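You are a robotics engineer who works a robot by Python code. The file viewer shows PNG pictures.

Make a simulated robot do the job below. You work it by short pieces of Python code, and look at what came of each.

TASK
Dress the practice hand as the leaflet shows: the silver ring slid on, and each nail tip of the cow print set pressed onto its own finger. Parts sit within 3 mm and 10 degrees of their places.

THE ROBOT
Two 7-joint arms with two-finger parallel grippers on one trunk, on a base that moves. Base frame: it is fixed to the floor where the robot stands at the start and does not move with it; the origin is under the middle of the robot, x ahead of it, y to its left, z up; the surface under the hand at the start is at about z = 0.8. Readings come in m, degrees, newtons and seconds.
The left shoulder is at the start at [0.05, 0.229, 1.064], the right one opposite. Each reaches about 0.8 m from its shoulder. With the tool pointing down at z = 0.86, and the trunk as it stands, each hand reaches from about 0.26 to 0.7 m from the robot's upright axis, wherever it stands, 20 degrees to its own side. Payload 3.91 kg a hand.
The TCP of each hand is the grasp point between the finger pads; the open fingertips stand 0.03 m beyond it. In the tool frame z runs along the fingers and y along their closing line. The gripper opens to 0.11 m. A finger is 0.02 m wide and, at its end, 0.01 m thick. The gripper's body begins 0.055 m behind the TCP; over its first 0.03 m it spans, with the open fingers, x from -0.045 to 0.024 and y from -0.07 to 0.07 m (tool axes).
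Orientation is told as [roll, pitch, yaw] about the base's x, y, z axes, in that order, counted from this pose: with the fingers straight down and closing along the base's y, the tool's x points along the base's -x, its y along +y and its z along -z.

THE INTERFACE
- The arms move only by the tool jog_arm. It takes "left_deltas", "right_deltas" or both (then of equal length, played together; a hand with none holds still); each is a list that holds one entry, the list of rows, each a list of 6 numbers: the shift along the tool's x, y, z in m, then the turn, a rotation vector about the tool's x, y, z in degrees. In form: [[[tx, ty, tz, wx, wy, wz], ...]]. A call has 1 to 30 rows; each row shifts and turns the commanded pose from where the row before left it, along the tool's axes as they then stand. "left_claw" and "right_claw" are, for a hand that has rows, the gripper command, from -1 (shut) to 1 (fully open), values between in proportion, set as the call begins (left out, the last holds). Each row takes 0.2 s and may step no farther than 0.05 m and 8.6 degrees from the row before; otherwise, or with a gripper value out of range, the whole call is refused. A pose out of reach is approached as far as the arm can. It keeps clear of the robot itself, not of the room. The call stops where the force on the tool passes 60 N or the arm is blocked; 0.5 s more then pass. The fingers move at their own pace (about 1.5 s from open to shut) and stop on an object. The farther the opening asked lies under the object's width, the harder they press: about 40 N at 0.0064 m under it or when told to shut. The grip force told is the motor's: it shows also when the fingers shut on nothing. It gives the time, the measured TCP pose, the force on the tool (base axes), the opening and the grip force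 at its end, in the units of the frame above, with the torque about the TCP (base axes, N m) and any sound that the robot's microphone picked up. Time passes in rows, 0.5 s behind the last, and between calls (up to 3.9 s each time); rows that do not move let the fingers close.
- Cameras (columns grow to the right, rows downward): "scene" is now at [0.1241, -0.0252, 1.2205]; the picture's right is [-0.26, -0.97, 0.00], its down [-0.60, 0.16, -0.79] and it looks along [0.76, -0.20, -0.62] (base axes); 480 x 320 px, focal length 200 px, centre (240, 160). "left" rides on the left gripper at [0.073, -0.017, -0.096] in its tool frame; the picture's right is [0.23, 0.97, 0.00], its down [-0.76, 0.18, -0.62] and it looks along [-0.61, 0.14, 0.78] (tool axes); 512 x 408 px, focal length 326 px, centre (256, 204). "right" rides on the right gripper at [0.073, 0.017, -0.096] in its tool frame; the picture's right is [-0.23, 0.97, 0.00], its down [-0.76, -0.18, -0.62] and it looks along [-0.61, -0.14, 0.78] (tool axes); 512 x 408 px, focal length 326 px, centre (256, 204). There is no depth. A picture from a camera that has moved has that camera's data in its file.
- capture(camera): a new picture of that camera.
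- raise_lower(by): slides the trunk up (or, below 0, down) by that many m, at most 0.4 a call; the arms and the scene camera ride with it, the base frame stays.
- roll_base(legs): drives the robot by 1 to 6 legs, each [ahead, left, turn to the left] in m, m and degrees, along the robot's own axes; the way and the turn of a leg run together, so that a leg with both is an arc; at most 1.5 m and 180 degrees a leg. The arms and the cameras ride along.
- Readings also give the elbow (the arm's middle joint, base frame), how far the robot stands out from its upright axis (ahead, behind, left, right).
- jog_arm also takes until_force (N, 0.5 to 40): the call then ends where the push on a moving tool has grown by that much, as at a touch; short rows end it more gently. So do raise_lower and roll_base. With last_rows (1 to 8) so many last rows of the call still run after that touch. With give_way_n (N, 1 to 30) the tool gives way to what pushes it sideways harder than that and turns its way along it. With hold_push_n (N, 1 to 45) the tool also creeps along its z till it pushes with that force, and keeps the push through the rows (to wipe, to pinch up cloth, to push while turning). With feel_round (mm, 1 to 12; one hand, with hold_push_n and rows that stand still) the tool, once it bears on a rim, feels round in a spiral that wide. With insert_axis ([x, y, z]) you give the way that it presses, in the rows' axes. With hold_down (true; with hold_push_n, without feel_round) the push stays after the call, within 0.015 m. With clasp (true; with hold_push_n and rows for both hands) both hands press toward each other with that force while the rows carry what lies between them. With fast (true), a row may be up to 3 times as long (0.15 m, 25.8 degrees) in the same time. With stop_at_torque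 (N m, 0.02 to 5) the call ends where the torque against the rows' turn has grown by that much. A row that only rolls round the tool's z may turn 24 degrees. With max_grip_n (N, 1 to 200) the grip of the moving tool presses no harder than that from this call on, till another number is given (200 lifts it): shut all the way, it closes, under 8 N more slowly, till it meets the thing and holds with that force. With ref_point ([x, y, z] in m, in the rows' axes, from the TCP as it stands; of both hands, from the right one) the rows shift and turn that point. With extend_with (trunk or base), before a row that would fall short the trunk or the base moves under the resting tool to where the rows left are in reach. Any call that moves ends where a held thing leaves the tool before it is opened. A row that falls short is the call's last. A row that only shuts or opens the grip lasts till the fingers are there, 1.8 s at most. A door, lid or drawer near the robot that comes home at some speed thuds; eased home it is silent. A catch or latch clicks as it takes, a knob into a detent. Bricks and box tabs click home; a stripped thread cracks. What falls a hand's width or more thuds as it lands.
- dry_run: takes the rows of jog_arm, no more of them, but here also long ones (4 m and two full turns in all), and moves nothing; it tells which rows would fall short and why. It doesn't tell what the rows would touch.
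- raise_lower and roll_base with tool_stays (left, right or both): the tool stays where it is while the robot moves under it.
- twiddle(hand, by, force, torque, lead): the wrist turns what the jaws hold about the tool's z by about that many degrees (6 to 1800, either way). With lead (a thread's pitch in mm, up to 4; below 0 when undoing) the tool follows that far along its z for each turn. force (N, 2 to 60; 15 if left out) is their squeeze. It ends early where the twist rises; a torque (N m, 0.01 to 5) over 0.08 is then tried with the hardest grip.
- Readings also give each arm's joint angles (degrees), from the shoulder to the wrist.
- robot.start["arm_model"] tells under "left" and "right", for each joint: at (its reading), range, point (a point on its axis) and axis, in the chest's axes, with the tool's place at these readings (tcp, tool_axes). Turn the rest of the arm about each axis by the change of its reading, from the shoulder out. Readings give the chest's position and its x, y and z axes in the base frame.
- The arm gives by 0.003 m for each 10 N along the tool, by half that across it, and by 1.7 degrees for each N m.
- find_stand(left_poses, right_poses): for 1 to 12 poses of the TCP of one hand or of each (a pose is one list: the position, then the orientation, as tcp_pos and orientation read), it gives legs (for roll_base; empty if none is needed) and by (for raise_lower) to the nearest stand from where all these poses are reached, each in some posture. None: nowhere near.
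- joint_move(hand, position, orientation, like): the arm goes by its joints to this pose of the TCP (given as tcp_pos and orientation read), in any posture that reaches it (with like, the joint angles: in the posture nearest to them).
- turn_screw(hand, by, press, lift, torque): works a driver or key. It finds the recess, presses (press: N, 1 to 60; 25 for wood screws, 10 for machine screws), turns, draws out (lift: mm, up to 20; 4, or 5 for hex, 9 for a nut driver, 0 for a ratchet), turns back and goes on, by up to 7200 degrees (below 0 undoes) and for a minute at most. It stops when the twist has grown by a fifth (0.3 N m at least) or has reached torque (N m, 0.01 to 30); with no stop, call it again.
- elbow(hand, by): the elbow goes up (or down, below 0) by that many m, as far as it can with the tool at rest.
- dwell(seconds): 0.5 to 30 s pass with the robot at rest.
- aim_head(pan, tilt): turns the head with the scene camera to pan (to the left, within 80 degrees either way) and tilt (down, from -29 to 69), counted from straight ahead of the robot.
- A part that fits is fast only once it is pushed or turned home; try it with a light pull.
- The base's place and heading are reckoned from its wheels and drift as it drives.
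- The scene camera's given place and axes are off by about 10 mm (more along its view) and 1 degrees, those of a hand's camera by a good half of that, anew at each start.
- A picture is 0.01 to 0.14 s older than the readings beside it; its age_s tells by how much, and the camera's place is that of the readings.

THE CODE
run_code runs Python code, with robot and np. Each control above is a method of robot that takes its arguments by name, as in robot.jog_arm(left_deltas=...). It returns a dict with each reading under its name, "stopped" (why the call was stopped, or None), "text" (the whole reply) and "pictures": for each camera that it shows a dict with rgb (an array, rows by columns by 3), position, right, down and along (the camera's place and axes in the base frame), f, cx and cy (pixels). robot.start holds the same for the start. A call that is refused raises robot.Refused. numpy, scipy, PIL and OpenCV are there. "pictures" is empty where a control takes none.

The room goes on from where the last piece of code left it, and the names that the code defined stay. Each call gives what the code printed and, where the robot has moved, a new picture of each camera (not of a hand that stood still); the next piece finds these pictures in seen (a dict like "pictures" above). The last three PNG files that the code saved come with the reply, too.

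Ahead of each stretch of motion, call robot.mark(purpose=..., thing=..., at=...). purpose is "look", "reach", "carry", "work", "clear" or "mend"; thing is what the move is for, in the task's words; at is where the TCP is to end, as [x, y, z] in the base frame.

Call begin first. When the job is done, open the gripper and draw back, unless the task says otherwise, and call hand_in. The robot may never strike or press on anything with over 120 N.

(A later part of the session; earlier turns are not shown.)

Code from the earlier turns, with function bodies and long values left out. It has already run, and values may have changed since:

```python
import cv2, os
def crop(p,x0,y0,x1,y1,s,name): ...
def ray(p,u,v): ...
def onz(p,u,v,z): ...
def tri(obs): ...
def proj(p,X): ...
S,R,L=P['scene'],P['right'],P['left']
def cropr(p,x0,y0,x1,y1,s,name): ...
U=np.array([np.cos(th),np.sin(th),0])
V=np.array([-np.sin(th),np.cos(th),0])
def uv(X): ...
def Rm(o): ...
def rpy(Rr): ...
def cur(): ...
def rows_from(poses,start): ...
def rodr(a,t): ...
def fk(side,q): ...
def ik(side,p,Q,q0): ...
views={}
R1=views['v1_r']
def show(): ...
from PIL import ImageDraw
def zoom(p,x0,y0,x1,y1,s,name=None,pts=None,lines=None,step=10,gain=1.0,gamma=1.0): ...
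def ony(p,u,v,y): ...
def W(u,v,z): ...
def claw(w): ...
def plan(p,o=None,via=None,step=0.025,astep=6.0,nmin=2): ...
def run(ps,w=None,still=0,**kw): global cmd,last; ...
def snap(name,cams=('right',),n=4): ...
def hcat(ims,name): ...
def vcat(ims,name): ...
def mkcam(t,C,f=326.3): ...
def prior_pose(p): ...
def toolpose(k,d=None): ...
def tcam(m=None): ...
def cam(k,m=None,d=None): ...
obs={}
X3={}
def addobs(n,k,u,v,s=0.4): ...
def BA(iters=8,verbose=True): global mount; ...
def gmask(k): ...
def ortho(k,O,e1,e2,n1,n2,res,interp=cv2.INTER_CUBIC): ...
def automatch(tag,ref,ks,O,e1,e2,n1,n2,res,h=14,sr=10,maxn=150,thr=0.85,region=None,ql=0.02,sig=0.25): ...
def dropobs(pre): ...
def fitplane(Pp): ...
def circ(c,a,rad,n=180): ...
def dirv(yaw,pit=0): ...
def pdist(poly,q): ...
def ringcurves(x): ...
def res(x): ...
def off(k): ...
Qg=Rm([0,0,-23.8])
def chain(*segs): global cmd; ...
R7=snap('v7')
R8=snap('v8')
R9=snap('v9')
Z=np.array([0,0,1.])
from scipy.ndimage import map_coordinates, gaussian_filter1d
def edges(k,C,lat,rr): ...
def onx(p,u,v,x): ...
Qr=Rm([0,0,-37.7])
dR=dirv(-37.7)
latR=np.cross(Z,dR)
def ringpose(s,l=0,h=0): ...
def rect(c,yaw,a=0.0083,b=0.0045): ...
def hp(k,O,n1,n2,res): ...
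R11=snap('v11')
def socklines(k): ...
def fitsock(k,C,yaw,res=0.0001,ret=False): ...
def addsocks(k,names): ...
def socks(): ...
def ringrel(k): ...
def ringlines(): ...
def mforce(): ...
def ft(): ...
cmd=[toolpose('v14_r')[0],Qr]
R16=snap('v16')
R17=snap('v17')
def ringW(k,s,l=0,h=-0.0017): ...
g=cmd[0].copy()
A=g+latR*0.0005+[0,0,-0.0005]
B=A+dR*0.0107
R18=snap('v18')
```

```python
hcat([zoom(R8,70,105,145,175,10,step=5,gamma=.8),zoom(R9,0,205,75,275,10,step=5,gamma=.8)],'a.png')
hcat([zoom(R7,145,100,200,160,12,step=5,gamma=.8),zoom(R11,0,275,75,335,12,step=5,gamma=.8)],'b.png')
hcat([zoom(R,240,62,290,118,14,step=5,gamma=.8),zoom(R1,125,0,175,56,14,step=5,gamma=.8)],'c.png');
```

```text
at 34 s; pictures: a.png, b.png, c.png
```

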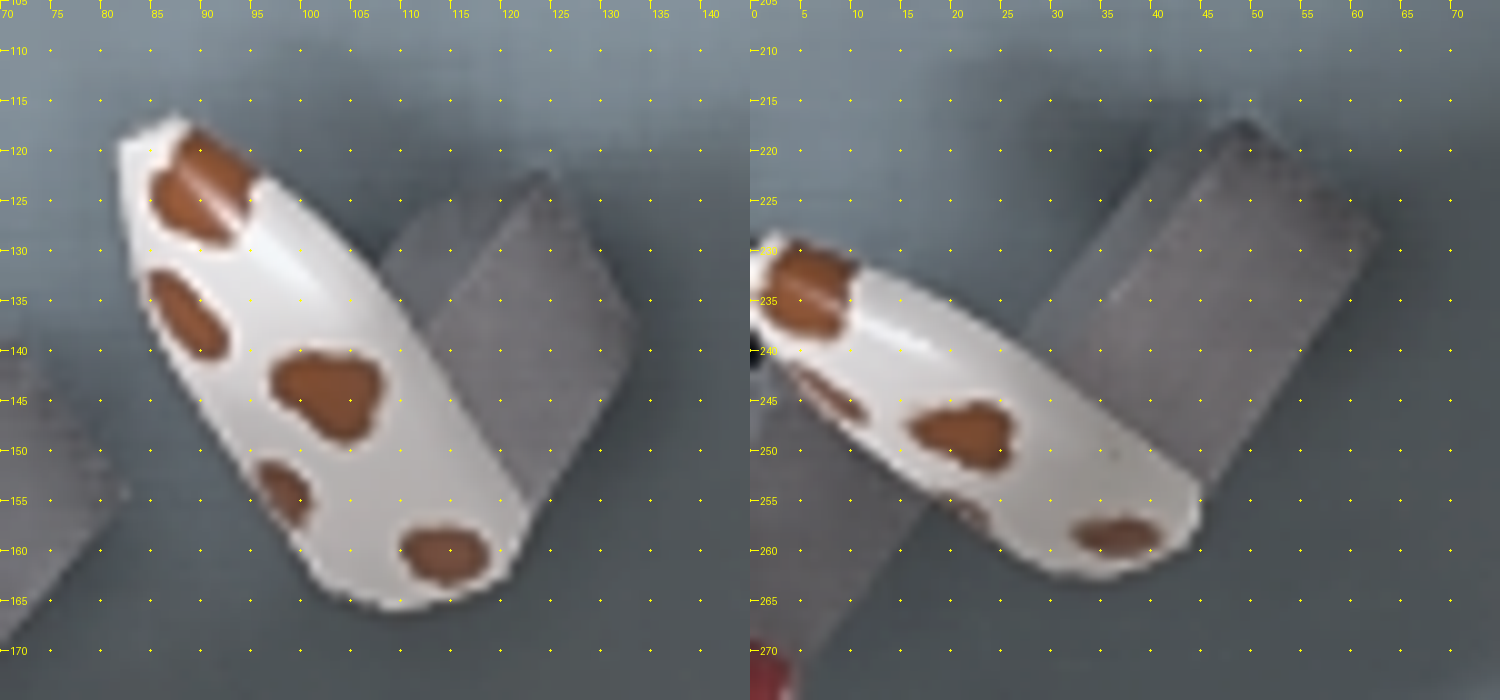

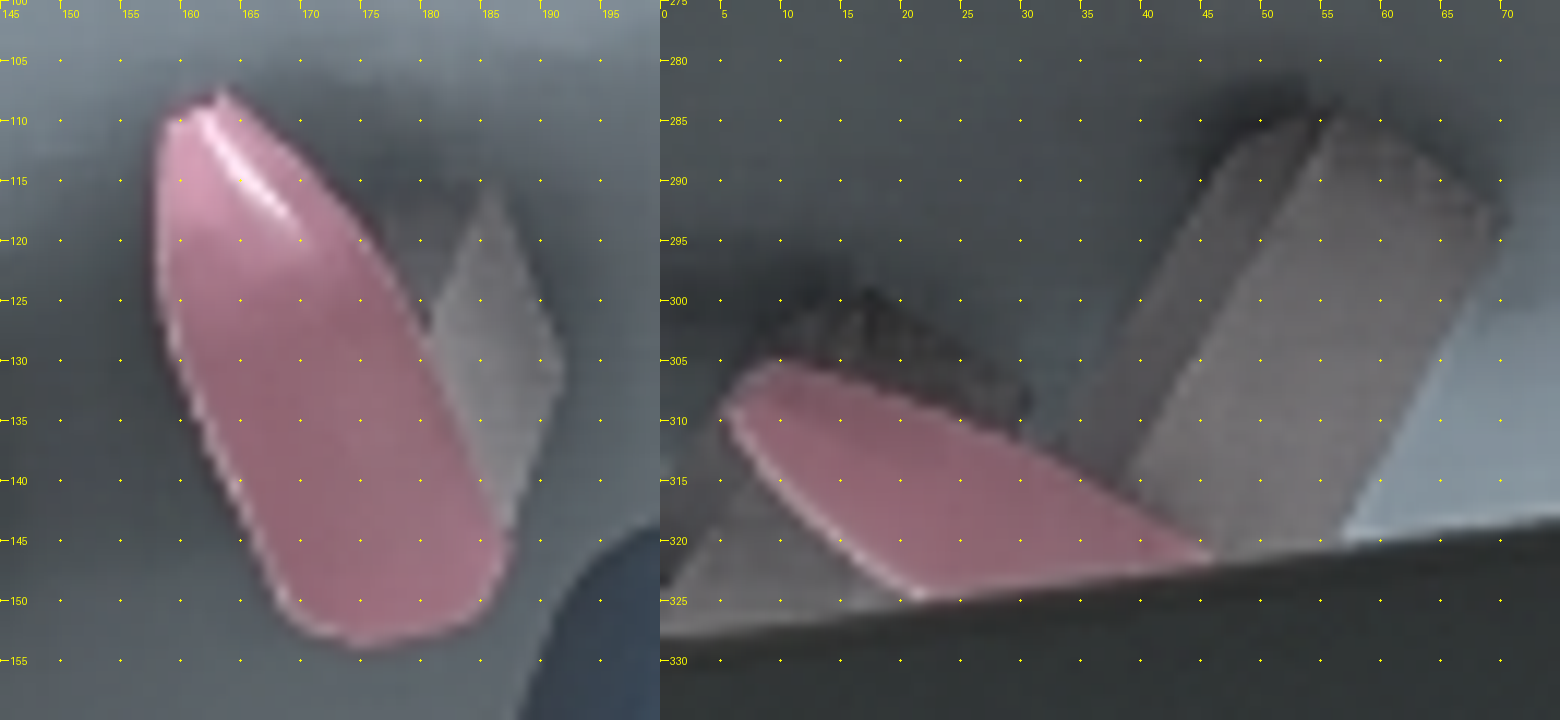

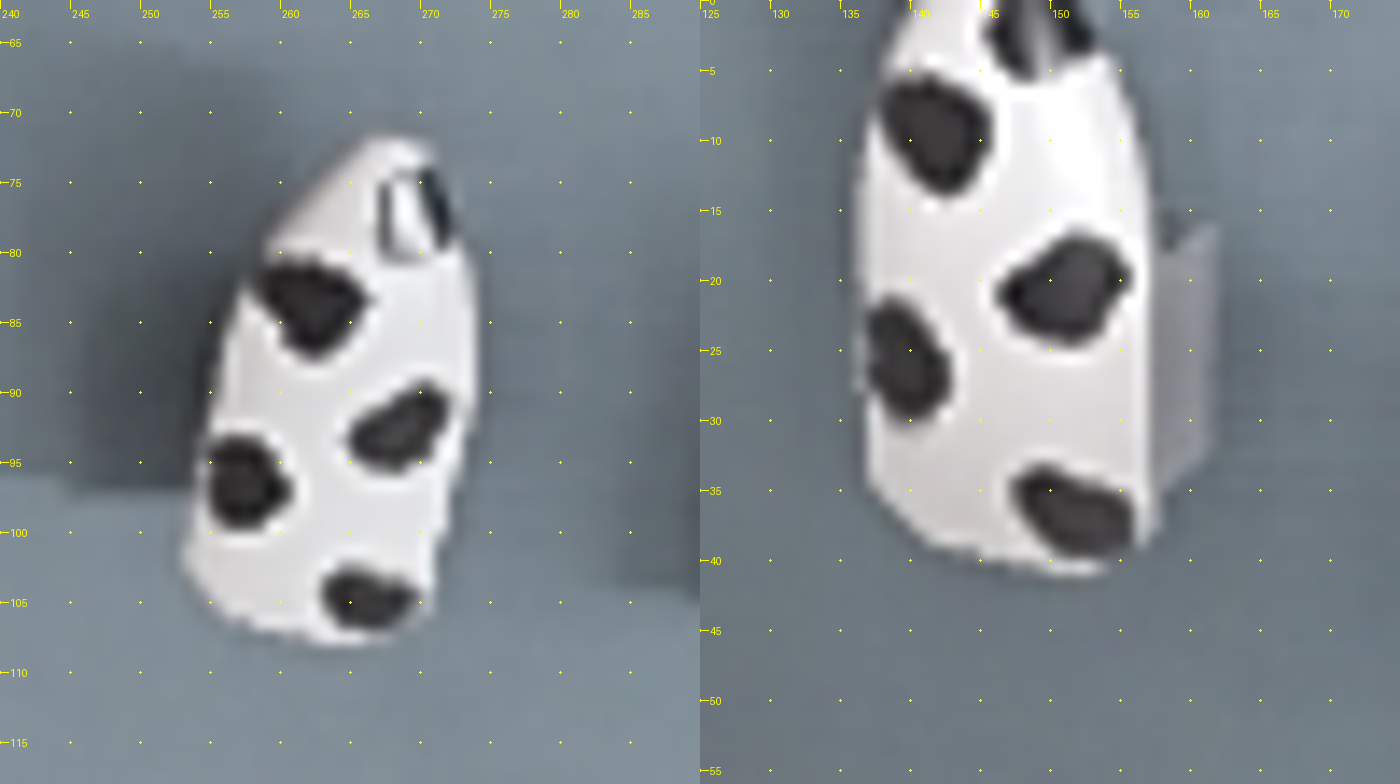

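```python
NP={'pink':(0.593,0.0603),'purple':(0.593,0.016),'yellow':(0.593,-0.0285),'brown':(0.514,0.0817),'red':(0.514,0.0373),'black':(0.514,-0.007),'cow':(0.514,-0.0515)}
def nailortho(n,ks,z,name,res=0.0001):
    u,v=NP[n];ims=[]
    for k in ks:
        a=ortho(k,W(u+0.015,v+0.015,z),-V,-U,300,450,res)[0];im=zoom(a,0,0,300,450,1,step=50,gamma=.8);c=uv(cam(k)['position']);ImageDraw.Draw(im).text((60,430),'%s ku%.2f kv%.2f'%(k,(u-c[0])/(c[2]-z),(v-c[1])/(c[2]-z)),fill=(0,255,0));ims.append(im)
    return hcat(ims,name)
vcat([nailortho('pink',['v0_r','v1_r','v7_r','v8_r','v9_r'],0.84,None),nailortho('brown',['v1_r','v7_r','v8_r','v9_r'],0.84,None)],'a.png')
def nedge(k,u,v,z,ch):
    c=cam(k);img=c['rgb'].astype(float);f=img@np.array(ch);ts=np.linspace(-0.016,0.016,641);g=0
    for du in np.linspace(-.002,.002,9):
        q=proj(c,W(u+du,v,z)+ts[:,None]*V);g=g+map_coordinates(f,[q[:,1]-.5,q[:,0]-.5],order=3)
    g=gaussian_filter1d(g,5,order=1);p=uv(c['position']);return [(round(ts[i]*1000,2),round((v+ts[i]-p[1])/(p[2]-z),3)) for i in (g.argmax(),g.argmin())]
for n,ks,ch in [('pink',['v0_r','v1_r','v7_r','v8_r','v9_r'],[1,-.5,0]),('purple',['v0_r','v1_r','v7_r','v8_r'],[0,-1,1]),('red',['v0_r','v1_r','v7_r','v8_r'],[1,-1,0])]:
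    for k in ks: print(n,k,np.array(nedge(k,NP[n][0]-0.005,NP[n][1],0.84,ch)).tolist())
for nm,o in {'brown post NL':[('v8_r',124.3,121.8),('v9_r',49.5,216.7)],'brown post FL':[('v8_r',134.3,138),('v9_r',63.5,228.3)],'pink post NL':[('v7_r',186,115),('v11_r',56.5,283.3)],'pink post FL':[('v7_r',192.5,131),('v11_r',71.3,292.8)],'spot':[('v8_r',102.9,144.1),('v9_r',21.6,248.4)],'spot2':[('v8_r',114.4,160.5),('v9_r',36.5,258.6)]}.items():
    X,e=tri([(cam(k),a,b) for k,a,b in o]);print(nm,uv(X),e,[uv(onz(cam(k),a,b,0.808)) for k,a,b in o])
print(uv(X3['matFR']))
```

```text
pink v0_r [[-6.2, 0.426], [7.25, 0.469]]
pink v1_r [[-6.9, 0.072], [7.25, 0.118]]
pink v7_r [[-6.65, -0.424], [15.6, -0.319]]
pink v8_r [[-6.6, -0.826], [8.55, -0.745]]
pink v9_r [[-6.4, -1.586], [10.95, -1.479]]
purple v0_r [[-7.2, 0.282], [6.35, 0.325]]
purple v1_r [[-7.05, -0.069], [6.4, -0.027]]
purple v7_r [[-6.7, -0.633], [8.05, -0.564]]
purple v8_r [[-6.6, -1.062], [8.95, -0.979]]
red v0_r [[-7.15, 0.35], [7.15, 0.396]]
red v1_r [[-6.95, -0.001], [7.25, 0.044]]
red v7_r [[-6.45, -0.531], [8.45, -0.461]]
red v8_r [[-6.45, -0.948], [9.5, -0.863]]
brown post NL [0.5089 0.0868 0.8065] [array([0. , 0.1]), array([-0., -0.])] [array([0.5084, 0.0876, 0.808 ]), array([0.5083, 0.0885, 0.808 ])]
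brown post FL [0.5226 0.0872 0.8066] [array([0.2, 0.4]), array([-0.3, -0.3])] [array([0.5218, 0.088 , 0.808 ]), array([0.5223, 0.0887, 0.808 ])]
pink post NL [0.5888 0.0655 0.8074] [array([-0.2, -0.3]), array([0.2, 0.2])] [array([0.5889, 0.0658, 0.808 ]), array([0.5881, 0.0665, 0.808 ])]
pink post FL [0.6033 0.0657 0.8067] [array([-0.1, -0.1]), array([0.1, 0.1])] [array([0.6029, 0.0661, 0.808 ]), array([0.6021, 0.0676, 0.808 ])]
spot [0.5076 0.0848 0.8413] [array([0., 0.]), array([-0., -0.])] [array([0.5195, 0.0627, 0.808 ]), array([0.5233, 0.038 , 0.808 ])]
spot2 [0.5203 0.085  0.841 ] [array([-0.1, -0.2]), array([0.2, 0.2])] [array([0.5345, 0.0632, 0.808 ]), array([0.5382, 0.0388, 0.808 ])]
[ 0.7347 -0.0913  0.807 ]
at 34 s; pictures: a.png
```

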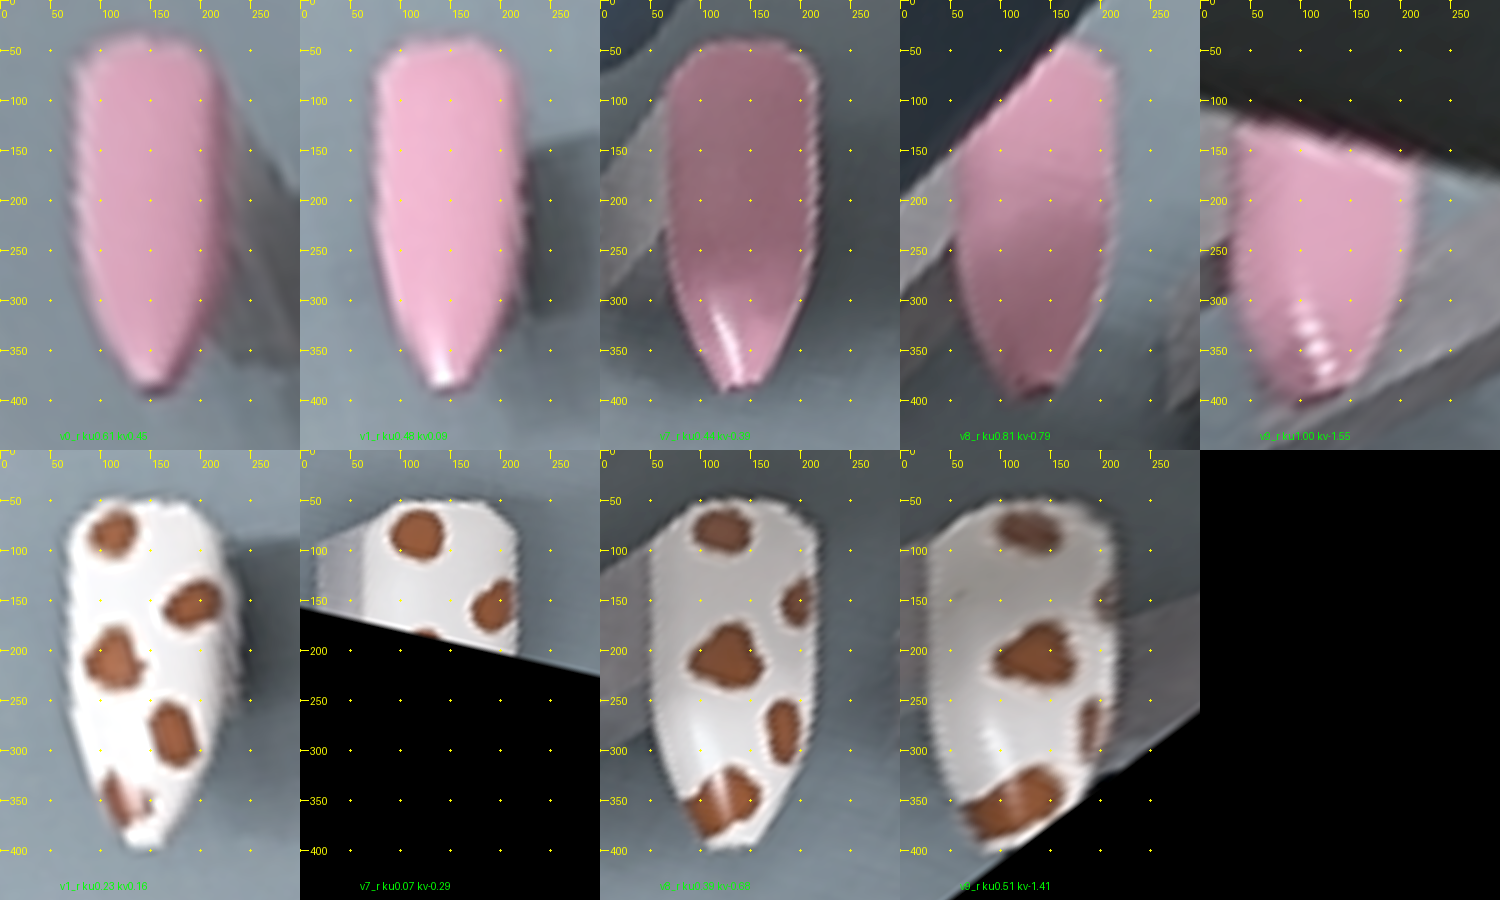

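```python
g=cmd[0].copy();A=g-dR*0.003+[0,0,0.001];B=g-dR*0.006+[0,0,0.022]
robot.mark(purpose="clear",thing="silver ring",at=[float(x) for x in B])
run([(A,Qr),((A+B)/2,Qr),(B,Qr)])
R19=snap('v19');R19['touch']=True
addsocks('v19_r',['index','middle','ring','pinky']);BA(verbose=['v19_r'])
zoom(R19,190,90,310,200,8,'a.png',lines=ringW('v19_r',0.042),gamma=.7)
Cw=W(0.51,0.03,0.93)
robot.mark(purpose="reach",thing="black cow print nail tip (thumb)",at=[float(x) for x in Cw])
run(plan(Cw,[0,0,-23.8],via=[B+[0,0,0.035]-0.02*V],step=0.03),w=0.032)
R20=snap('v20');R20['touch']=True
```

```text
t 34.5 stop None pos [0.6055, 0.019, 0.9034] ori [0.3, 0.3, -38.0] F [-0.8, 0.5, 0.6] T [-0.02, 0.01, 0.02] open 0.0181 0.1 q [106.2, 16.6, -110.0, 76.7, -70.9, 79.1, -86.5] chest [0.0808, 0.0837, 1.0644]
  > right joints allow a turn about the tool's z of: [270.0, -80.0]
cmd [0.607  0.0198 0.9018] [  0.    0.  -37.7] err mm [-1.4527 -0.8413  1.58  ]
cam spread [0. 0. 0.] 14.204754199857026
v19_r index d(mm) [ 0.18 -0.6   0.  ] [-11.56   4.37   8.46   0.02]
v19_r middle d(mm) [ 0.1  -0.47  0.  ] [-24.05   4.49   8.46   0.02]
v19_r ring d(mm) [ 0.11 -0.32  0.  ] [-37.67   4.47   8.51   0.02]
v19_r pinky d(mm) [ 0.2 -0.2  0. ] [-54.65   4.4    8.42   0.02]
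mount [-7.7061  0.5895  9.0498  0.35    0.2054 -0.4829  9.5721  0.678   0.0193]
v19_r 4 med 0.02 [ 0.09  0.17 -0.42  0.01 -0.01 -0.03]
t 36.8 stop None pos [0.4766, -0.1787, 0.9301] ori [0.2, 0.0, -24.0] F [0.3, 0.3, 0.3] T [0.0, 0.04, 0.01] open 0.0322 0.0 q [119.4, 60.9, -114.3, 117.2, -76.7, 85.3, -103.2] chest [0.0808, 0.0838, 1.0642]
  > right joints allow a turn about the tool's z of: [280.0, -70.0]
cmd [ 0.4787 -0.1784  0.93  ] [  0.    0.  -23.8] err mm [-2.1358 -0.3407  0.1   ]
cam spread [0. 0. 0.] 1.0683434180964053
at 37 s; pictures: scene, right, a.png
```

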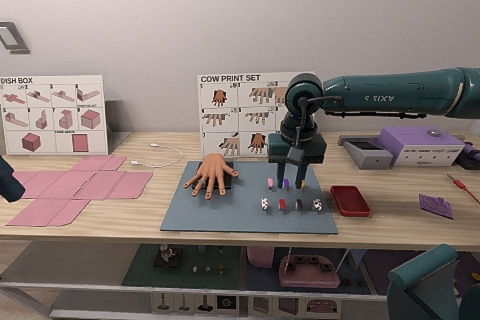

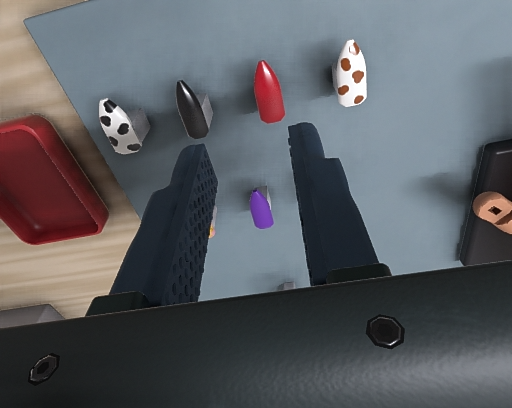

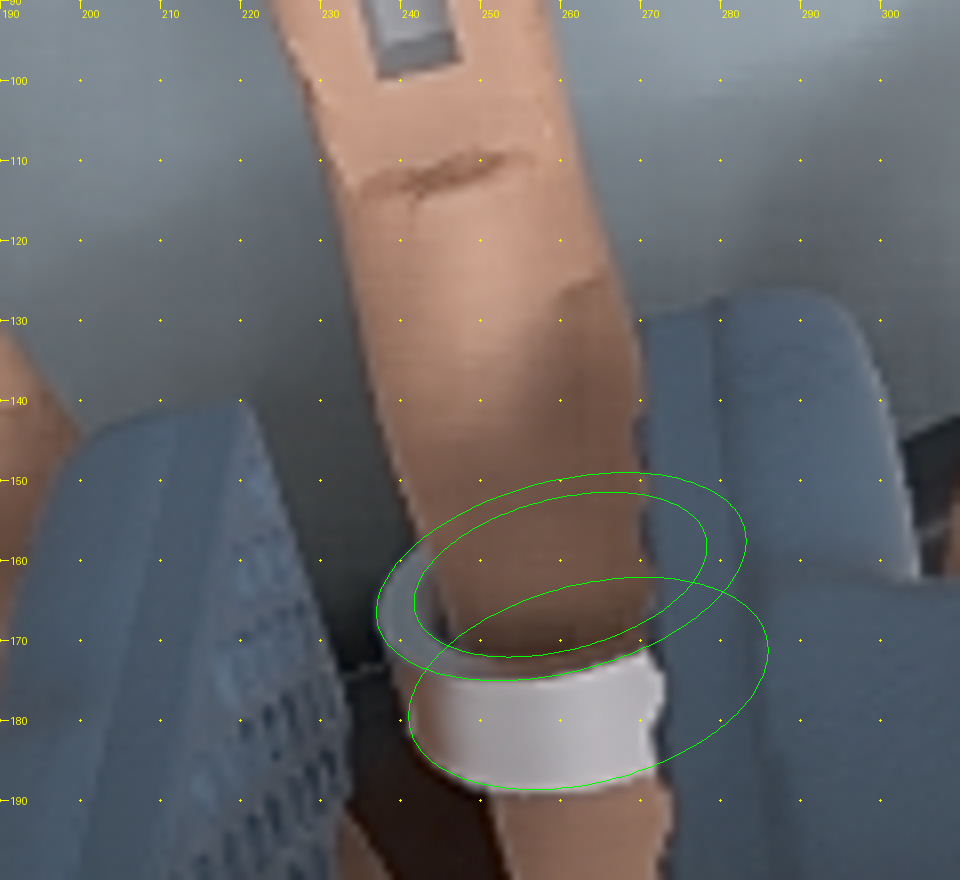

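```python
Cw=W(0.5135,-0.0515,0.892)
robot.mark(purpose="reach",thing="black cow print nail tip (thumb)",at=[float(x) for x in Cw])
run(plan(Cw,[0,0,-23.8],via=[Cw+[0,0,0.02]+0.01*V],step=0.025),still=1)
R21=snap('v21');R21['touch']=True
# spots as tie points
def spots(k,C,yaw,z=0.0042,res=0.0001):
    d=dirv(yaw);l=np.cross(Z,d);O=C+Z*z+d*0.012+l*0.012
    a,m=ortho(k,O,-l,-d,240,420,res);return a,m,O,l,d
def spotfit(k,Xs,rad=0.0042,res=0.0001):
    n=int(2*rad/res)
    for it in range(4):
        O=Xs+rad*U+rad*V;a,m=ortho(k,O,-V,-U,n+1,n+1,res);g=a[...,2].astype(float)
        lo=np.median(g[n//2-8:n//2+8,n//2-8:n//2+8]);hi=np.percentile(g,85)
        if hi<1.5*lo+10: return None
        b=(g<(lo+hi)/2).astype(np.uint8);cnt,lab=cv2.connectedComponents(b);i=lab[n//2,n//2]
        if i==0: return None
        ys,xs=np.nonzero(lab==i);Xs=O-V*res*xs.mean()-U*res*ys.mean()
    if min(xs.min(),ys.min())==0 or max(xs.max(),ys.max())==n: return None
    return Xs
SP={'b1':W(0.5076,0.0848,0.8413),'b2':W(0.5203,0.085,0.841),'b3':W(0.5015,0.0797,0.8412),'b4':W(0.514,0.0777,0.841),'c1':W(0.5065,-0.048,0.841),'c2':W(0.5205,-0.0478,0.841),'c3':W(0.5005,-0.0553,0.841),'c4':W(0.514,-0.057,0.8405)}
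def addspots(ks,names):
    for k in ks:
        for n in names:
            o=spotfit(k,X3.get('p_'+n,SP[n]),rad=0.0045)
            if o is not None: addobs('p_'+n,k,*proj(cam(k),o),.3);print(k,n,np.round(uv(o-X3.get('p_'+n,SP[n]))[:2]*1000,1),end='; ')
        print()
addspots(['v0_r','v1_r','v7_r','v8_r','v9_r','v20_r','v21_r'],SP)
addsocks('v20_r',['thumb'])
BA(verbose=['v0_r','v1_r','v8_r','v20_r','v21_r'])
for n in X3:
    if n.startswith('p_'): print(n,uv(X3[n]),{k[:-2]:tuple(np.round(proj(cam(k),X3[n])-o[:2],1).tolist()) for k,o in obs[n].items()})
vcat([nailortho('cow',['v0_r','v1_r','v20_r','v21_r'],0.8395,None),nailortho('black',['v0_r','v1_r','v20_r','v21_r'],0.8395,None)],'a.png');
```

```text
t 37.9 stop None pos [0.4461, -0.2542, 0.8921] ori [0.3, 0.1, -24.1] F [0.6, -0.5, 0.5] T [0.04, -0.03, -0.01] open 0.0322 0.1 q [117.2, 77.1, -116.9, 121.2, -85.0, 86.6, -113.3] chest [0.0807, 0.0837, 1.0642]
  > right joints allow a turn about the tool's z of: [280.0, -50.0]
cmd [ 0.449  -0.2543  0.892 ] [  0.    0.  -23.8] err mm [-2.9492  0.1409  0.1   ]
cam spread [0. 0. 0.] 1.0390226077410132
v0_r c1 [ 1.8 -0.1]; v0_r c2 [-0.   0.1]; 
v1_r b1 [0.1 0.3]; v1_r b2 [0.1 0.1]; v1_r b3 [-1.2 -0.6]; v1_r c1 [ 1.5 -0.7]; 
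v7_r b2 [0.1 0.2]; 
v8_r b1 [0.2 0. ]; v8_r b2 [0.2 0. ]; v8_r b3 [-0.9 -0.6]; 
v9_r b1 [0.3 0. ]; v9_r b2 [-0.1  0.1]; 
v20_r b1 [-0.1  1. ]; v20_r b2 [-0.2  0.8]; v20_r b3 [-1.4  0.2]; v20_r c1 [1.5 0. ]; 
v21_r c1 [ 2.2 -0.6]; v21_r c2 [ 0.4 -0.4]; 
v20_r thumb d(mm) [-0.45  0.63  0.  ] [22.17  3.9   8.    0.05]
mount [-7.6614  0.6115  9.0786  0.3583  0.1827 -0.4797  9.5743  0.6796  0.007 ]
v0_r 35 med 0.06 [-1.58 -0.47  0.31 -0.01 -0.01 -0.05]
v1_r 88 med 0.04 [-0.21 -0.13 -0.62  0.    0.05 -0.  ]
v8_r 7 med 0.05 [ 0.16  0.24  0.27  0.01 -0.01  0.  ]
v20_r 5 med 0.04 [-0.09 -0.71  0.23 -0.03  0.   -0.02]
v21_r 2 med 0.04 [-0.17  0.32 -0.12  0.01  0.    0.  ]
p_c1 [ 0.5079 -0.0483  0.8421] {'v0': (0.0, 0.0), 'v1': (0.0, 0.1), 'v20': (-0.0, 0.0), 'v21': (-0.0, -0.0)}
p_c2 [ 0.5202 -0.0479  0.8417] {'v0': (-0.0, -0.1), 'v21': (0.0, 0.0)}
p_b1 [0.5077 0.085  0.8416] {'v1': (0.0, 0.0), 'v8': (0.1, 0.1), 'v9': (-0.1, -0.1), 'v20': (-0.0, 0.0)}
p_b2 [0.5204 0.0851 0.8412] {'v1': (0.0, -0.1), 'v7': (-0.0, -0.0), 'v8': (-0.0, 0.0), 'v9': (0.1, 0.1), 'v20': (0.0, -0.1)}
p_b3 [0.5004 0.0792 0.8412] {'v1': (0.0, 0.1), 'v8': (-0.1, -0.2), 'v20': (0.0, 0.1)}
at 38 s; pictures: scene, right, a.png
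```

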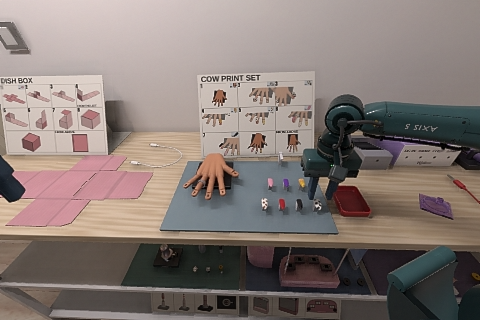

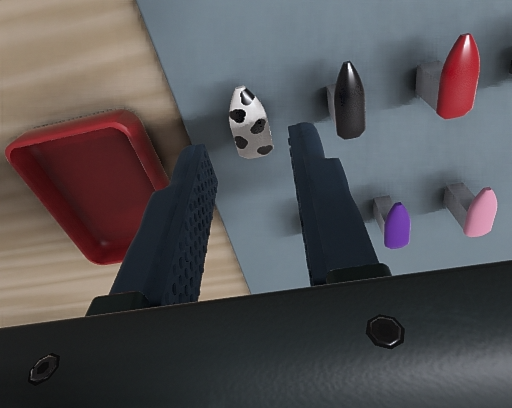

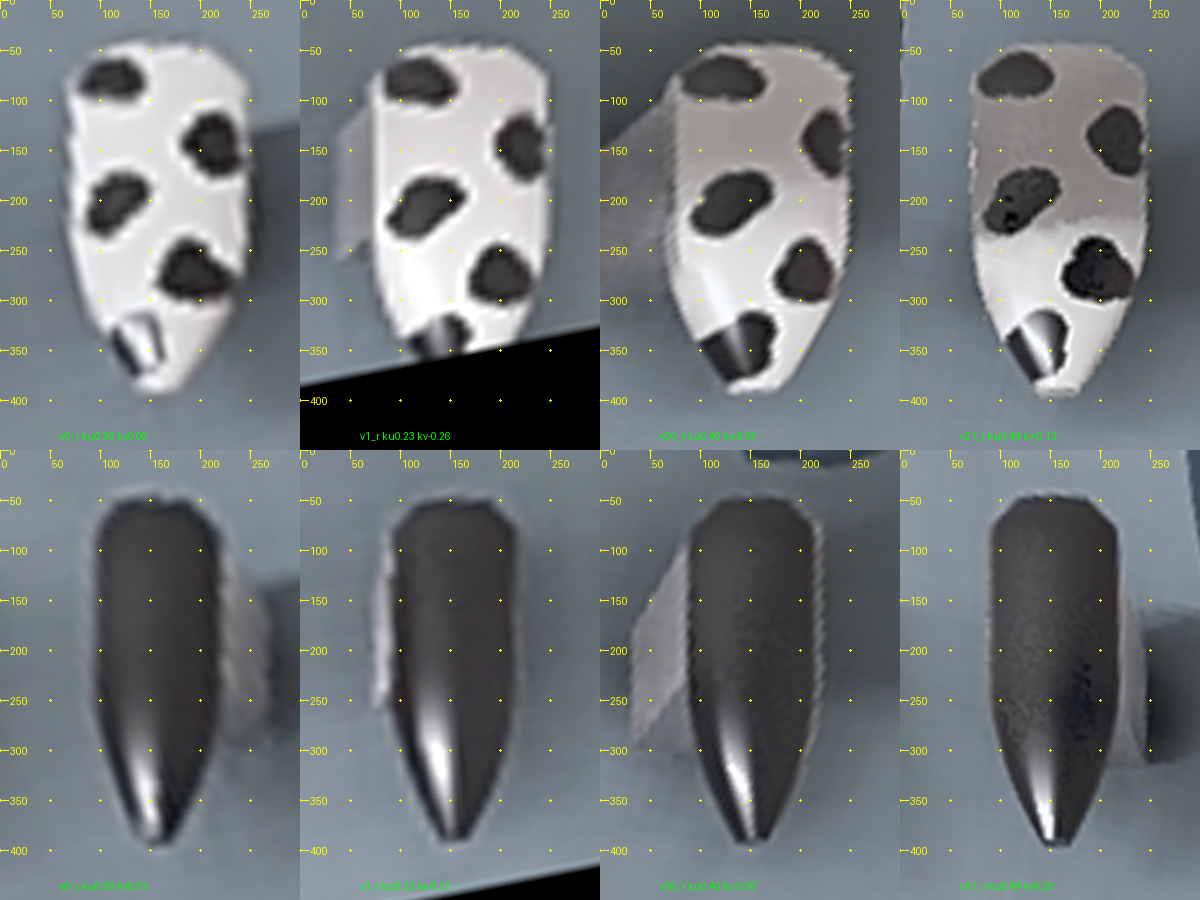

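```python
ims=[nailortho(n,[k],0.807,None) for n,k in [('cow','v20_r'),('black','v20_r'),('red','v21_r'),('pink','v21_r'),('purple','v21_r')]]
ims2=[nailortho(n,[k],0.807,None) for n,k in [('brown','v8_r'),('brown','v9_r'),('red','v8_r'),('pink','v7_r'),('yellow','v7_r')]]
vcat([hcat([i.crop((0,0,300,300)) for i in ims],None),hcat([i.crop((0,0,300,300)) for i in ims2],None)],'a.png')
# side faces: vertical planes
def side(n,k,dv):
    u,v=NP[n];a=ortho(k,W(u-0.028,v+dv,0.847),U,-Z,450,450,0.0001)[0];im=zoom(a,0,0,450,450,1,step=50,gamma=.7);ImageDraw.Draw(im).text((60,430),n+k,fill=(0,255,0));return im
vcat([hcat([side('red','v21_r',-0.005),side('pink','v21_r',-0.0047),side('brown','v9_r',0.0052)],None),hcat([side('red','v8_r',0.0052),side('pink','v9_r',0.0053),side('brown','v8_r',0.0052)],None)],'b.png')
t,Q=toolpose('v21_r');print(uv(t),rpy(Q),uv(off('v21_r')),uv(off('v20_r')))
# socket depth from v13 (ring): far wall top / bottom
c=cam('v13_r');top=onz(c,229.3,102.8,0.8558);o,d=ray(c,227.8,97.3);tt=((top-o)@dR)/(d@dR);print('socket floor',o+d*tt)
```

```text
[ 0.511  -0.0524  0.8913] [  0.2051   0.0829 -24.1202] [0.0025 0.0009 0.0007] [0.0008 0.0019 0.0003]
socket floor [0.5919 0.0298 0.85  ]
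at 38 s; pictures: a.png, b.png
```

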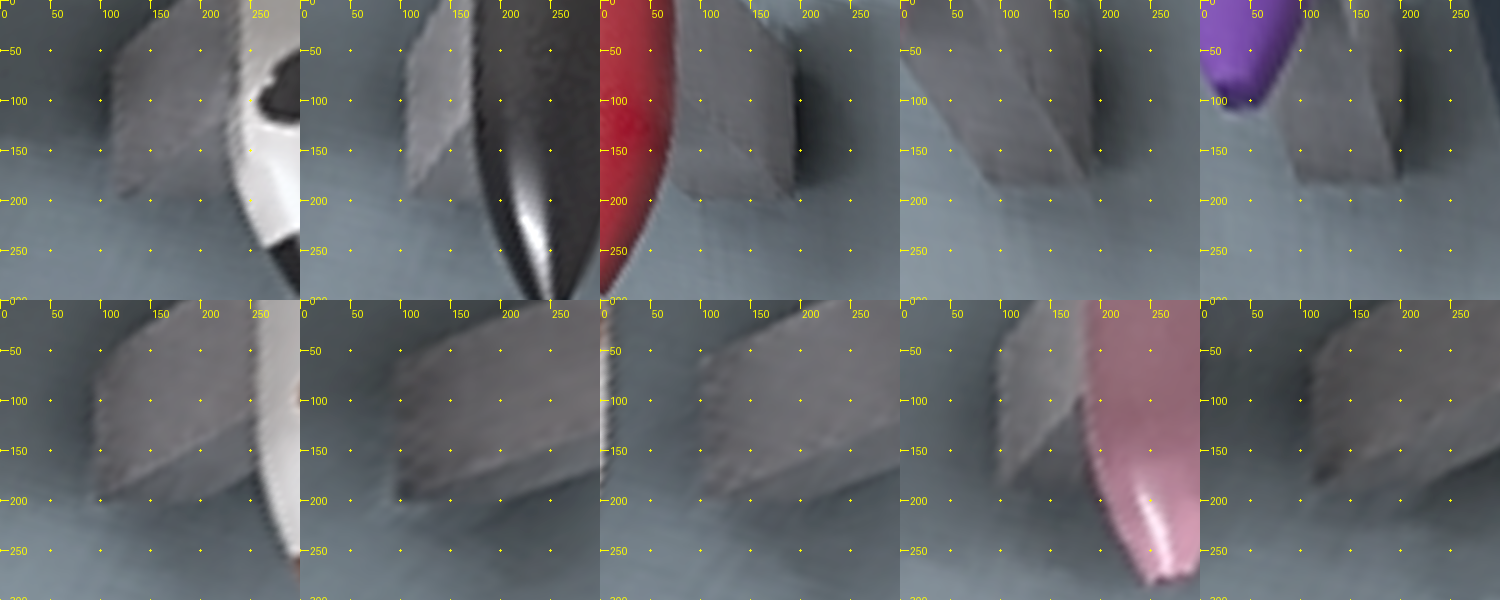

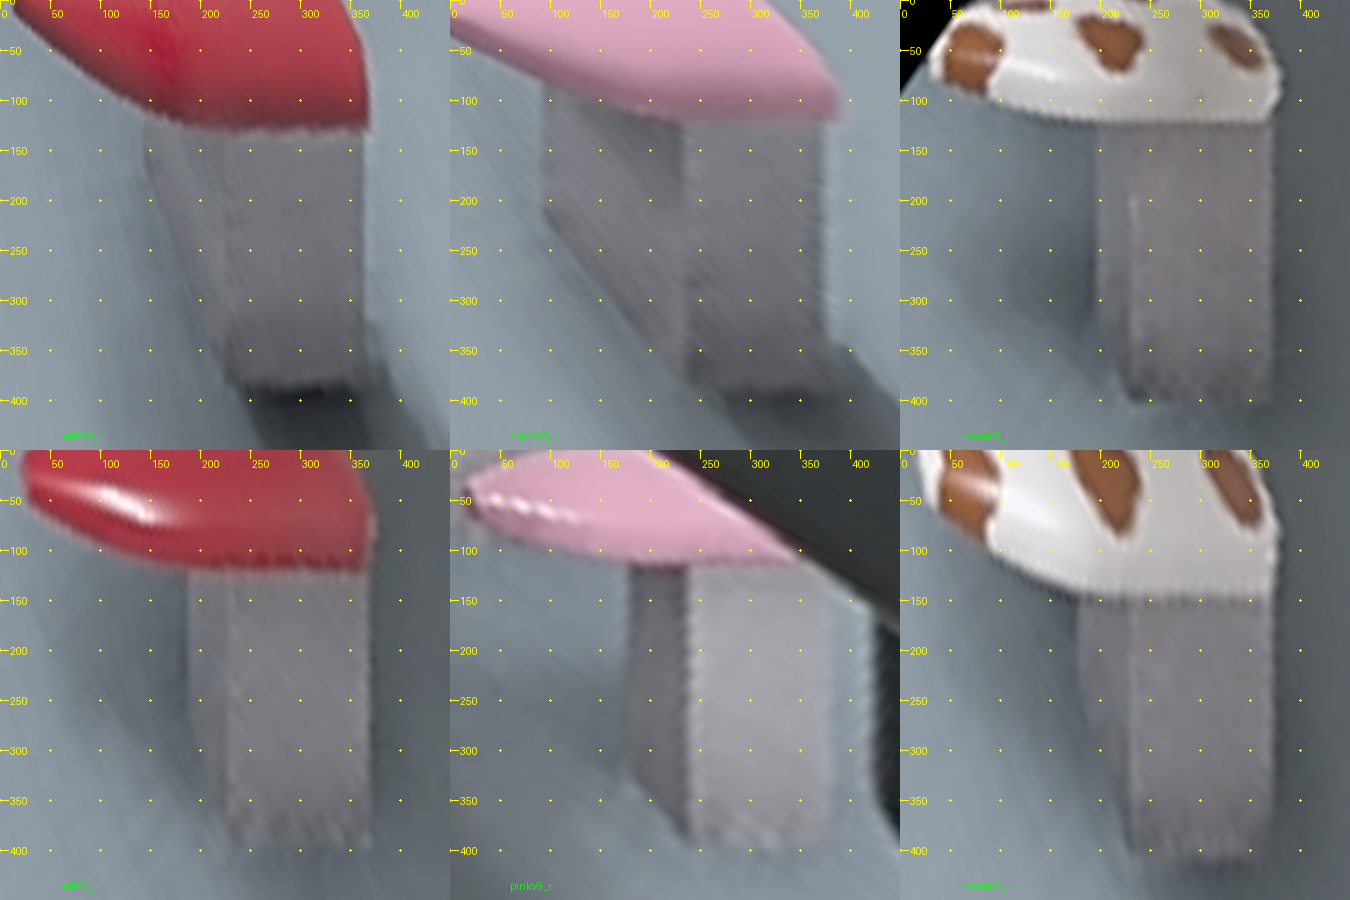

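```python
PEG={'cow':W(0.516,-0.0525,0.837),'black':W(0.516,-0.0076,0.837),'brown':W(0.516,0.0822,0.837),'red':W(0.516,0.0374,0.837),'pink':W(0.596,0.0605,0.837),'purple':W(0.596,0.0156,0.837),'yellow':W(0.596,-0.0294,0.837)}
def rebase(k):
    global cmd
    cmd=list(toolpose(k))
rebase('v21_r')
pegT0=np.array([-0.002,0,0.0297])
G=PEG['cow']-Qg@pegT0
robot.mark(purpose="reach",thing="black cow print nail tip (thumb)",at=[float(x) for x in G])
run(plan(G,Qg,step=0.009),w=0.026,still=1)
R22=snap('v22')
addspots(['v22_r'],['c1','c2']);BA(verbose=['v21_r','v22_r'])
def intool(k,X):
    t,Q=toolpose(k);return Q.T@(X-t)
print(intool('v22_r',PEG['cow'])*1000)
vcat([nailortho('cow',['v21_r','v22_r'],0.8395,None),hcat([nailortho('red',['v20_r','v21_r','v22_r'],0.8395,None),nailortho('black',['v22_r'],0.8395,None)],None)],'a.png');
```

```text
t 38.9 stop None pos [0.4497, -0.2551, 0.8662] ori [0.1, 0.2, -23.6] F [-1.0, 0.3, -0.2] T [-0.01, -0.01, -0.03] open 0.0257 0.0 q [113.8, 76.5, -118.2, 120.4, -87.6, 83.0, -114.1] chest [0.0808, 0.0837, 1.0642]
  > right joints allow a turn about the tool's z of: [280.0, -50.0]
cmd [ 0.4491 -0.2555  0.8667] [  0.    0.  -23.8] err mm [ 0.5969  0.3577 -0.5   ]
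cam spread [0. 0. 0.] 3.0180648105596406

mount [-7.6614  0.6115  9.0786  0.3583  0.1827 -0.4797  9.5743  0.6796  0.007 ]
v21_r 2 med 0.04 [-0.17  0.32 -0.12  0.01  0.    0.  ]
Traceback (most recent call last):
  File "code46", line 12, in <module>
    addspots(['v22_r'],['c1','c2']);BA(verbose=['v21_r','v22_r'])
                                    ~~^^^^^^^^^^^^^^^^^^^^^^^^^^^
  File "code17", line 59, in BA
    for k in (ks if verbose is True else verbose): print(k,len(errs[k]),'med %.2f'%np.median(np.linalg.norm(errs[k],axis=1)),np.round(dpose[k],2))
                                                               ~~~~^^^
KeyError: 'v22_r'
at 39 s; pictures: scene, right
```

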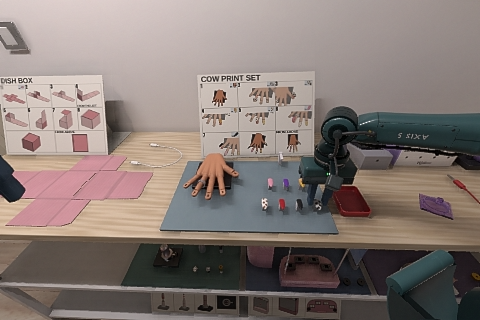

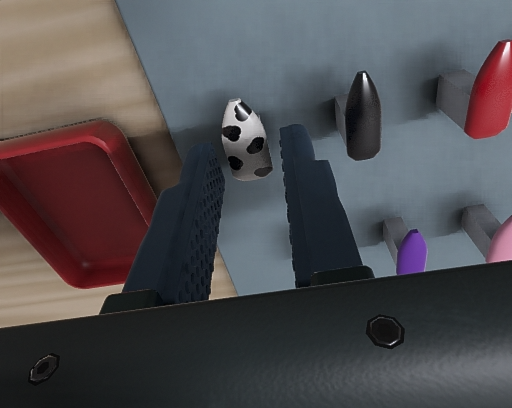

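```python
def feat(k,X,rad,res,sg=2.0):
    n=int(round(rad/res));a,m=ortho(k,X+n*res*(U+V),-V,-U,2*n+1,2*n+1,res);g=np.log(a.astype(np.float32)+15);g=cv2.GaussianBlur(g,(0,0),sg)
    gx=cv2.Sobel(g,cv2.CV_32F,1,0);gy=cv2.Sobel(g,cv2.CV_32F,0,1)
    c2=(gx*gx-gy*gy).sum(2);s2=(2*gx*gy).sum(2);mg=np.sqrt(np.hypot(c2,s2))+1e-6
    return np.dstack([c2/mg,s2/mg]).astype(np.float32),m
def pmatch(ref,k,X,rad=0.004,sr=0.002,res=0.0001):
    T,m0=feat(ref,X,rad,res);I,m=feat(k,X,rad+sr,res);s=int(round(sr/res))
    if (m0>0).mean()<0.9 or (m[s:-s,s:-s]>0).mean()<0.9: return None
    M=cv2.matchTemplate(I,T,cv2.TM_CCORR_NORMED);_,mx,_,(a,b)=cv2.minMaxLoc(M)
    if min(a,b)==0 or max(a,b)==2*s: return None
    dx=(M[b,a+1]-M[b,a-1])/2/(2*M[b,a]-M[b,a+1]-M[b,a-1]);dy=(M[b+1,a]-M[b-1,a])/2/(2*M[b,a]-M[b+1,a]-M[b-1,a])
    return X-V*res*(a+dx-s)-U*res*(b+dy-s),mx
TIE={}
def tie(n,ks,X=None,ref=None,rad=0.004,sig=0.35,thr=0.7):
    if X is not None: TIE[n]=dict(ref=ref,rad=rad,sig=sig);obs.pop(n,None);addobs(n,ref,*proj(cam(ref),X),sig);X3[n]=X
    T=TIE[n];X=onz(cam(T['ref']),*obs[n][T['ref']][:2],X3[n][2]);out=[]
    for k in ks:
        if k==T['ref']: continue
        o=pmatch(T['ref'],k,X,T['rad'])
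        if o is not None and o[1]>thr: addobs(n,k,*proj(cam(k),o[0]),T['sig']);out.append('%s %.2f %s'%(k[:-2],o[1],np.round(uv(o[0]-X)[:2]*1000,1)))
    if out: print(n,out)
ks=['v1_r','v7_r','v8_r','v20_r','v21_r','v22_r']
dropobs('p_c')
tie('t_cow1',ks,W(0.5079,-0.0483,0.842),'v21_r',sig=.25);tie('t_cow2',ks,W(0.501,-0.056,0.8415),'v21_r',rad=0.0035,sig=.25)
for n in ('black','red','purple','pink'):
    tie('t_%s_tip'%n,ks,PEG[n]-0.024*U+Z*0.002,'v21_r',sig=.5);tie('t_%s_base'%n,ks,PEG[n]+0.005*U+Z*0.003,'v21_r',rad=0.008,sig=.6)
BA(verbose=['v1_r','v20_r','v21_r','v22_r'])
def resid(pre):
    for n in X3:
        if n.startswith(pre) and n in obs: print(n,uv(X3[n]),{k[:-2]:tuple(np.round(proj(cam(k),X3[n])-o[:2],1).tolist()) for k,o in obs[n].items()})
resid('t_')
def intool(k,X):
    t,Q=toolpose(k);return Q.T@(X-t)
print(intool('v22_r',PEG['cow'])*1000)
vcat([nailortho('cow',['v21_r','v22_r'],0.8395,None),hcat([nailortho('red',['v20_r','v21_r','v22_r'],0.8395,None),nailortho('black',['v22_r'],0.8395,None)],None)],'a.png');
```

```text
t_cow1 ['v20 0.73 [-0.1 -0. ]', 'v22 0.79 [-0.7 -0. ]']
t_cow2 ['v22 0.83 [-0.6  0.1]']
t_black_tip ['v1 0.78 [ 0.7 -0.1]', 'v20 0.74 [ 0.3 -0.2]', 'v22 0.95 [-0.7 -0.2]']
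t_red_base ['v1 0.74 [-0.2 -0.1]', 'v20 0.74 [-0.2  0.1]']
t_pink_base ['v1 0.77 [-0.3 -0.3]']
mount [-7.7719  0.6747  9.0425  0.3761  0.2299 -0.4594  9.5684  0.6789  0.0002]
v1_r 90 med 0.04 [-0.22 -0.03 -0.52  0.02  0.04 -0.02]
v20_r 7 med 0.10 [-0.11 -0.61  0.23 -0.03 -0.01 -0.01]
v21_r 5 med 0.06 [-0.18  0.23 -0.41 -0.    0.01  0.03]
v22_r 3 med 0.05 [ 0.38 -0.26  0.12  0.01 -0.01 -0.02]
t_cow1 [ 0.5079 -0.0484  0.8417] {'v21': (-0.0, -0.0), 'v20': (-0.0, 0.1), 'v22': (0.0, -0.0)}
t_cow2 [ 0.5012 -0.0561  0.8408] {'v21': (0.1, 0.0), 'v22': (-0.0, -0.0)}
t_black_tip [ 0.4921 -0.0077  0.8385] {'v21': (-0.1, 0.2), 'v1': (0.1, -0.6), 'v20': (0.1, -0.4), 'v22': (0.1, 0.3)}
t_black_base [ 0.521  -0.0076  0.84  ] {'v21': (0.4, 0.2)}
t_red_tip [0.492  0.0374 0.839 ] {'v21': (0.7, 0.1)}
t_red_base [0.521  0.0374 0.8394] {'v21': (0.0, -0.2), 'v1': (0.0, 0.3), 'v20': (-0.2, 0.1)}
t_purple_tip [0.572  0.0156 0.839 ] {'v21': (0.4, 0.4)}
t_purple_base [0.601  0.0156 0.84  ] {'v21': (0.4, 0.5)}
t_pink_tip [0.572  0.0605 0.839 ] {'v21': (0.6, 0.4)}
t_pink_base [0.6006 0.0602 0.8399] {'v21': (0.0, -0.0), 'v1': (-0.0, 0.0)}
[-1.203  -0.3872 29.3261]
at 39 s; pictures: a.png
```

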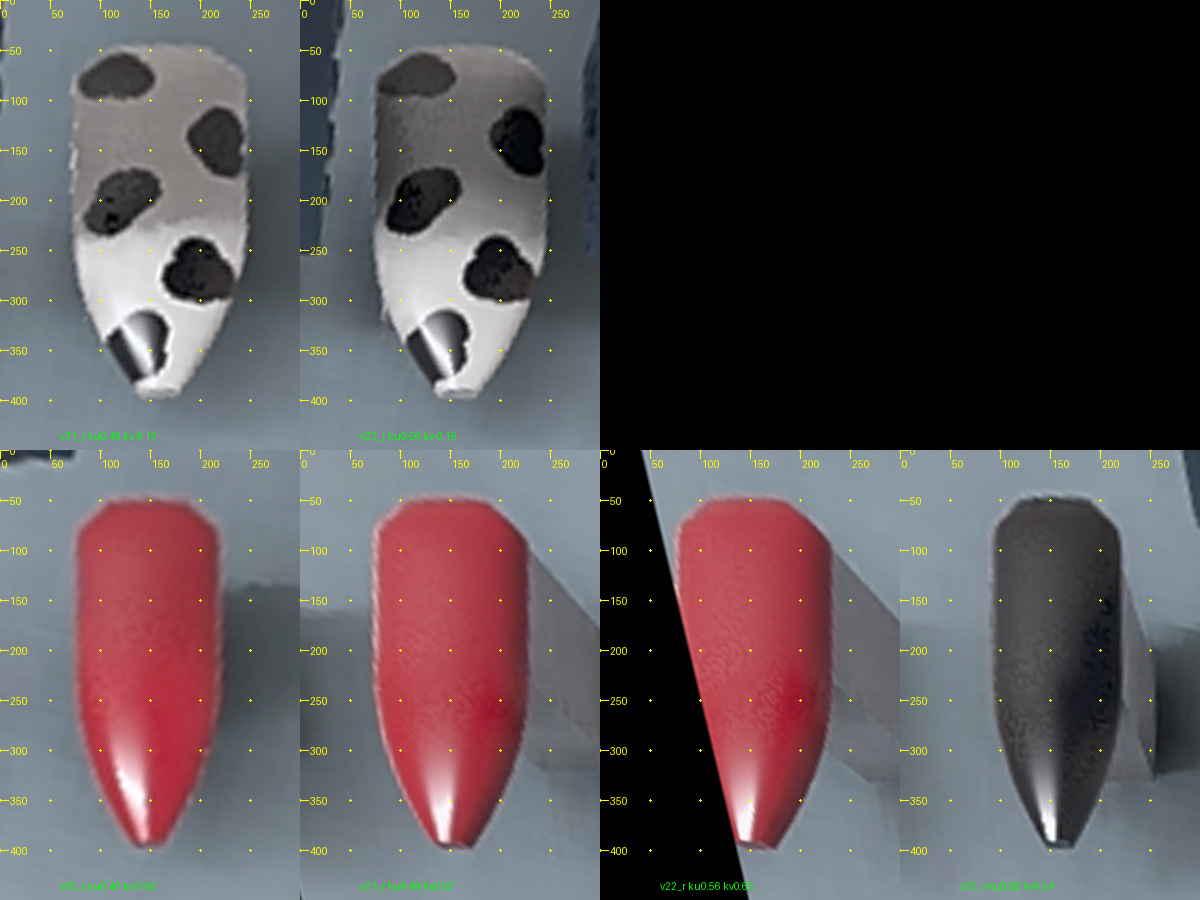

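```python
g=cmd[0]+Qg@np.array([0,-0.0004,-0.0002])
robot.mark(purpose="reach",thing="black cow print nail tip (thumb)",at=[float(x) for x in g])
run([(g,Qg)],w=0.0,still=3,max_grip_n=20);ft()
R23=snap('v23')
B=g+[0,0,0.012]
robot.mark(purpose="carry",thing="black cow print nail tip (thumb)",at=[float(x) for x in B])
run([(g+[0,0,0.003],Qg),(g+[0,0,0.007],Qg),(B,Qg)]);ft()
R24=snap('v24')
def toolortho(k,z=0.0268,x0=-0.015):
    c=tcam();g1,g2=np.meshgrid(np.arange(300),np.arange(450));Pw=np.c_[x0+g2.ravel()*1e-4,0.015-g1.ravel()*1e-4,np.full(g1.size,z)]
    q=(proj(c,Pw)-.5).astype(np.float32).reshape(450,300,2);return cv2.remap(views[k]['rgb'],q[...,0],q[...,1],cv2.INTER_CUBIC)
def showheld(ks,name='a.png',z=0.0268): hcat([zoom(toolortho(k,z),0,0,300,450,1.6,step=50,gamma=.7) for k in ks],name)
showheld(['v22_r','v23_r','v24_r'])
```

```text
t 40.5 stop None pos [0.4503, -0.2547, 0.8654] ori [0.0, 0.1, -23.9] F [0.5, -0.2, 0.6] T [0.02, 0.0, 0.02] open 0.0159 19.2 q [113.8, 76.5, -118.0, 120.4, -87.6, 83.2, -113.8] chest [0.0808, 0.0837, 1.0642]
  > left_mean force: [-0.02, -0.15, 0.24]
  > right_mean force: [0.1, 0.28, -0.08]
  > right joints allow a turn about the tool's z of: [280.0, -50.0]
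cmd [ 0.4489 -0.2558  0.8669] [  0.    0.  -23.8] err mm [ 1.3583  1.1236 -1.5   ]
tool F [0.02 0.3  0.08] T [-0.018  0.008 -0.02 ]
cam spread [0. 0. 0.] 4.14572003931781
t 41.4 stop None pos [0.45, -0.2556, 0.8789] ori [0.0, 0.1, -23.9] F [1.0, 0.5, 0.2] T [0.02, -0.01, -0.02] open 0.0159 19.7 q [114.9, 76.7, -116.8, 120.4, -86.4, 85.0, -113.9] chest [0.0808, 0.0838, 1.0642]
  > right joints allow a turn about the tool's z of: [280.0, -50.0]
cmd [ 0.4489 -0.2558  0.8789] [  0.    0.  -23.8] err mm [1.0583 0.2236 0.    ]
tool F [-0.71  0.86 -0.2 ] T [-0.022 -0.001  0.02 ]
cam spread [0. 0. 0.] 1.420236226000817
at 41 s; pictures: scene, right, a.png
```

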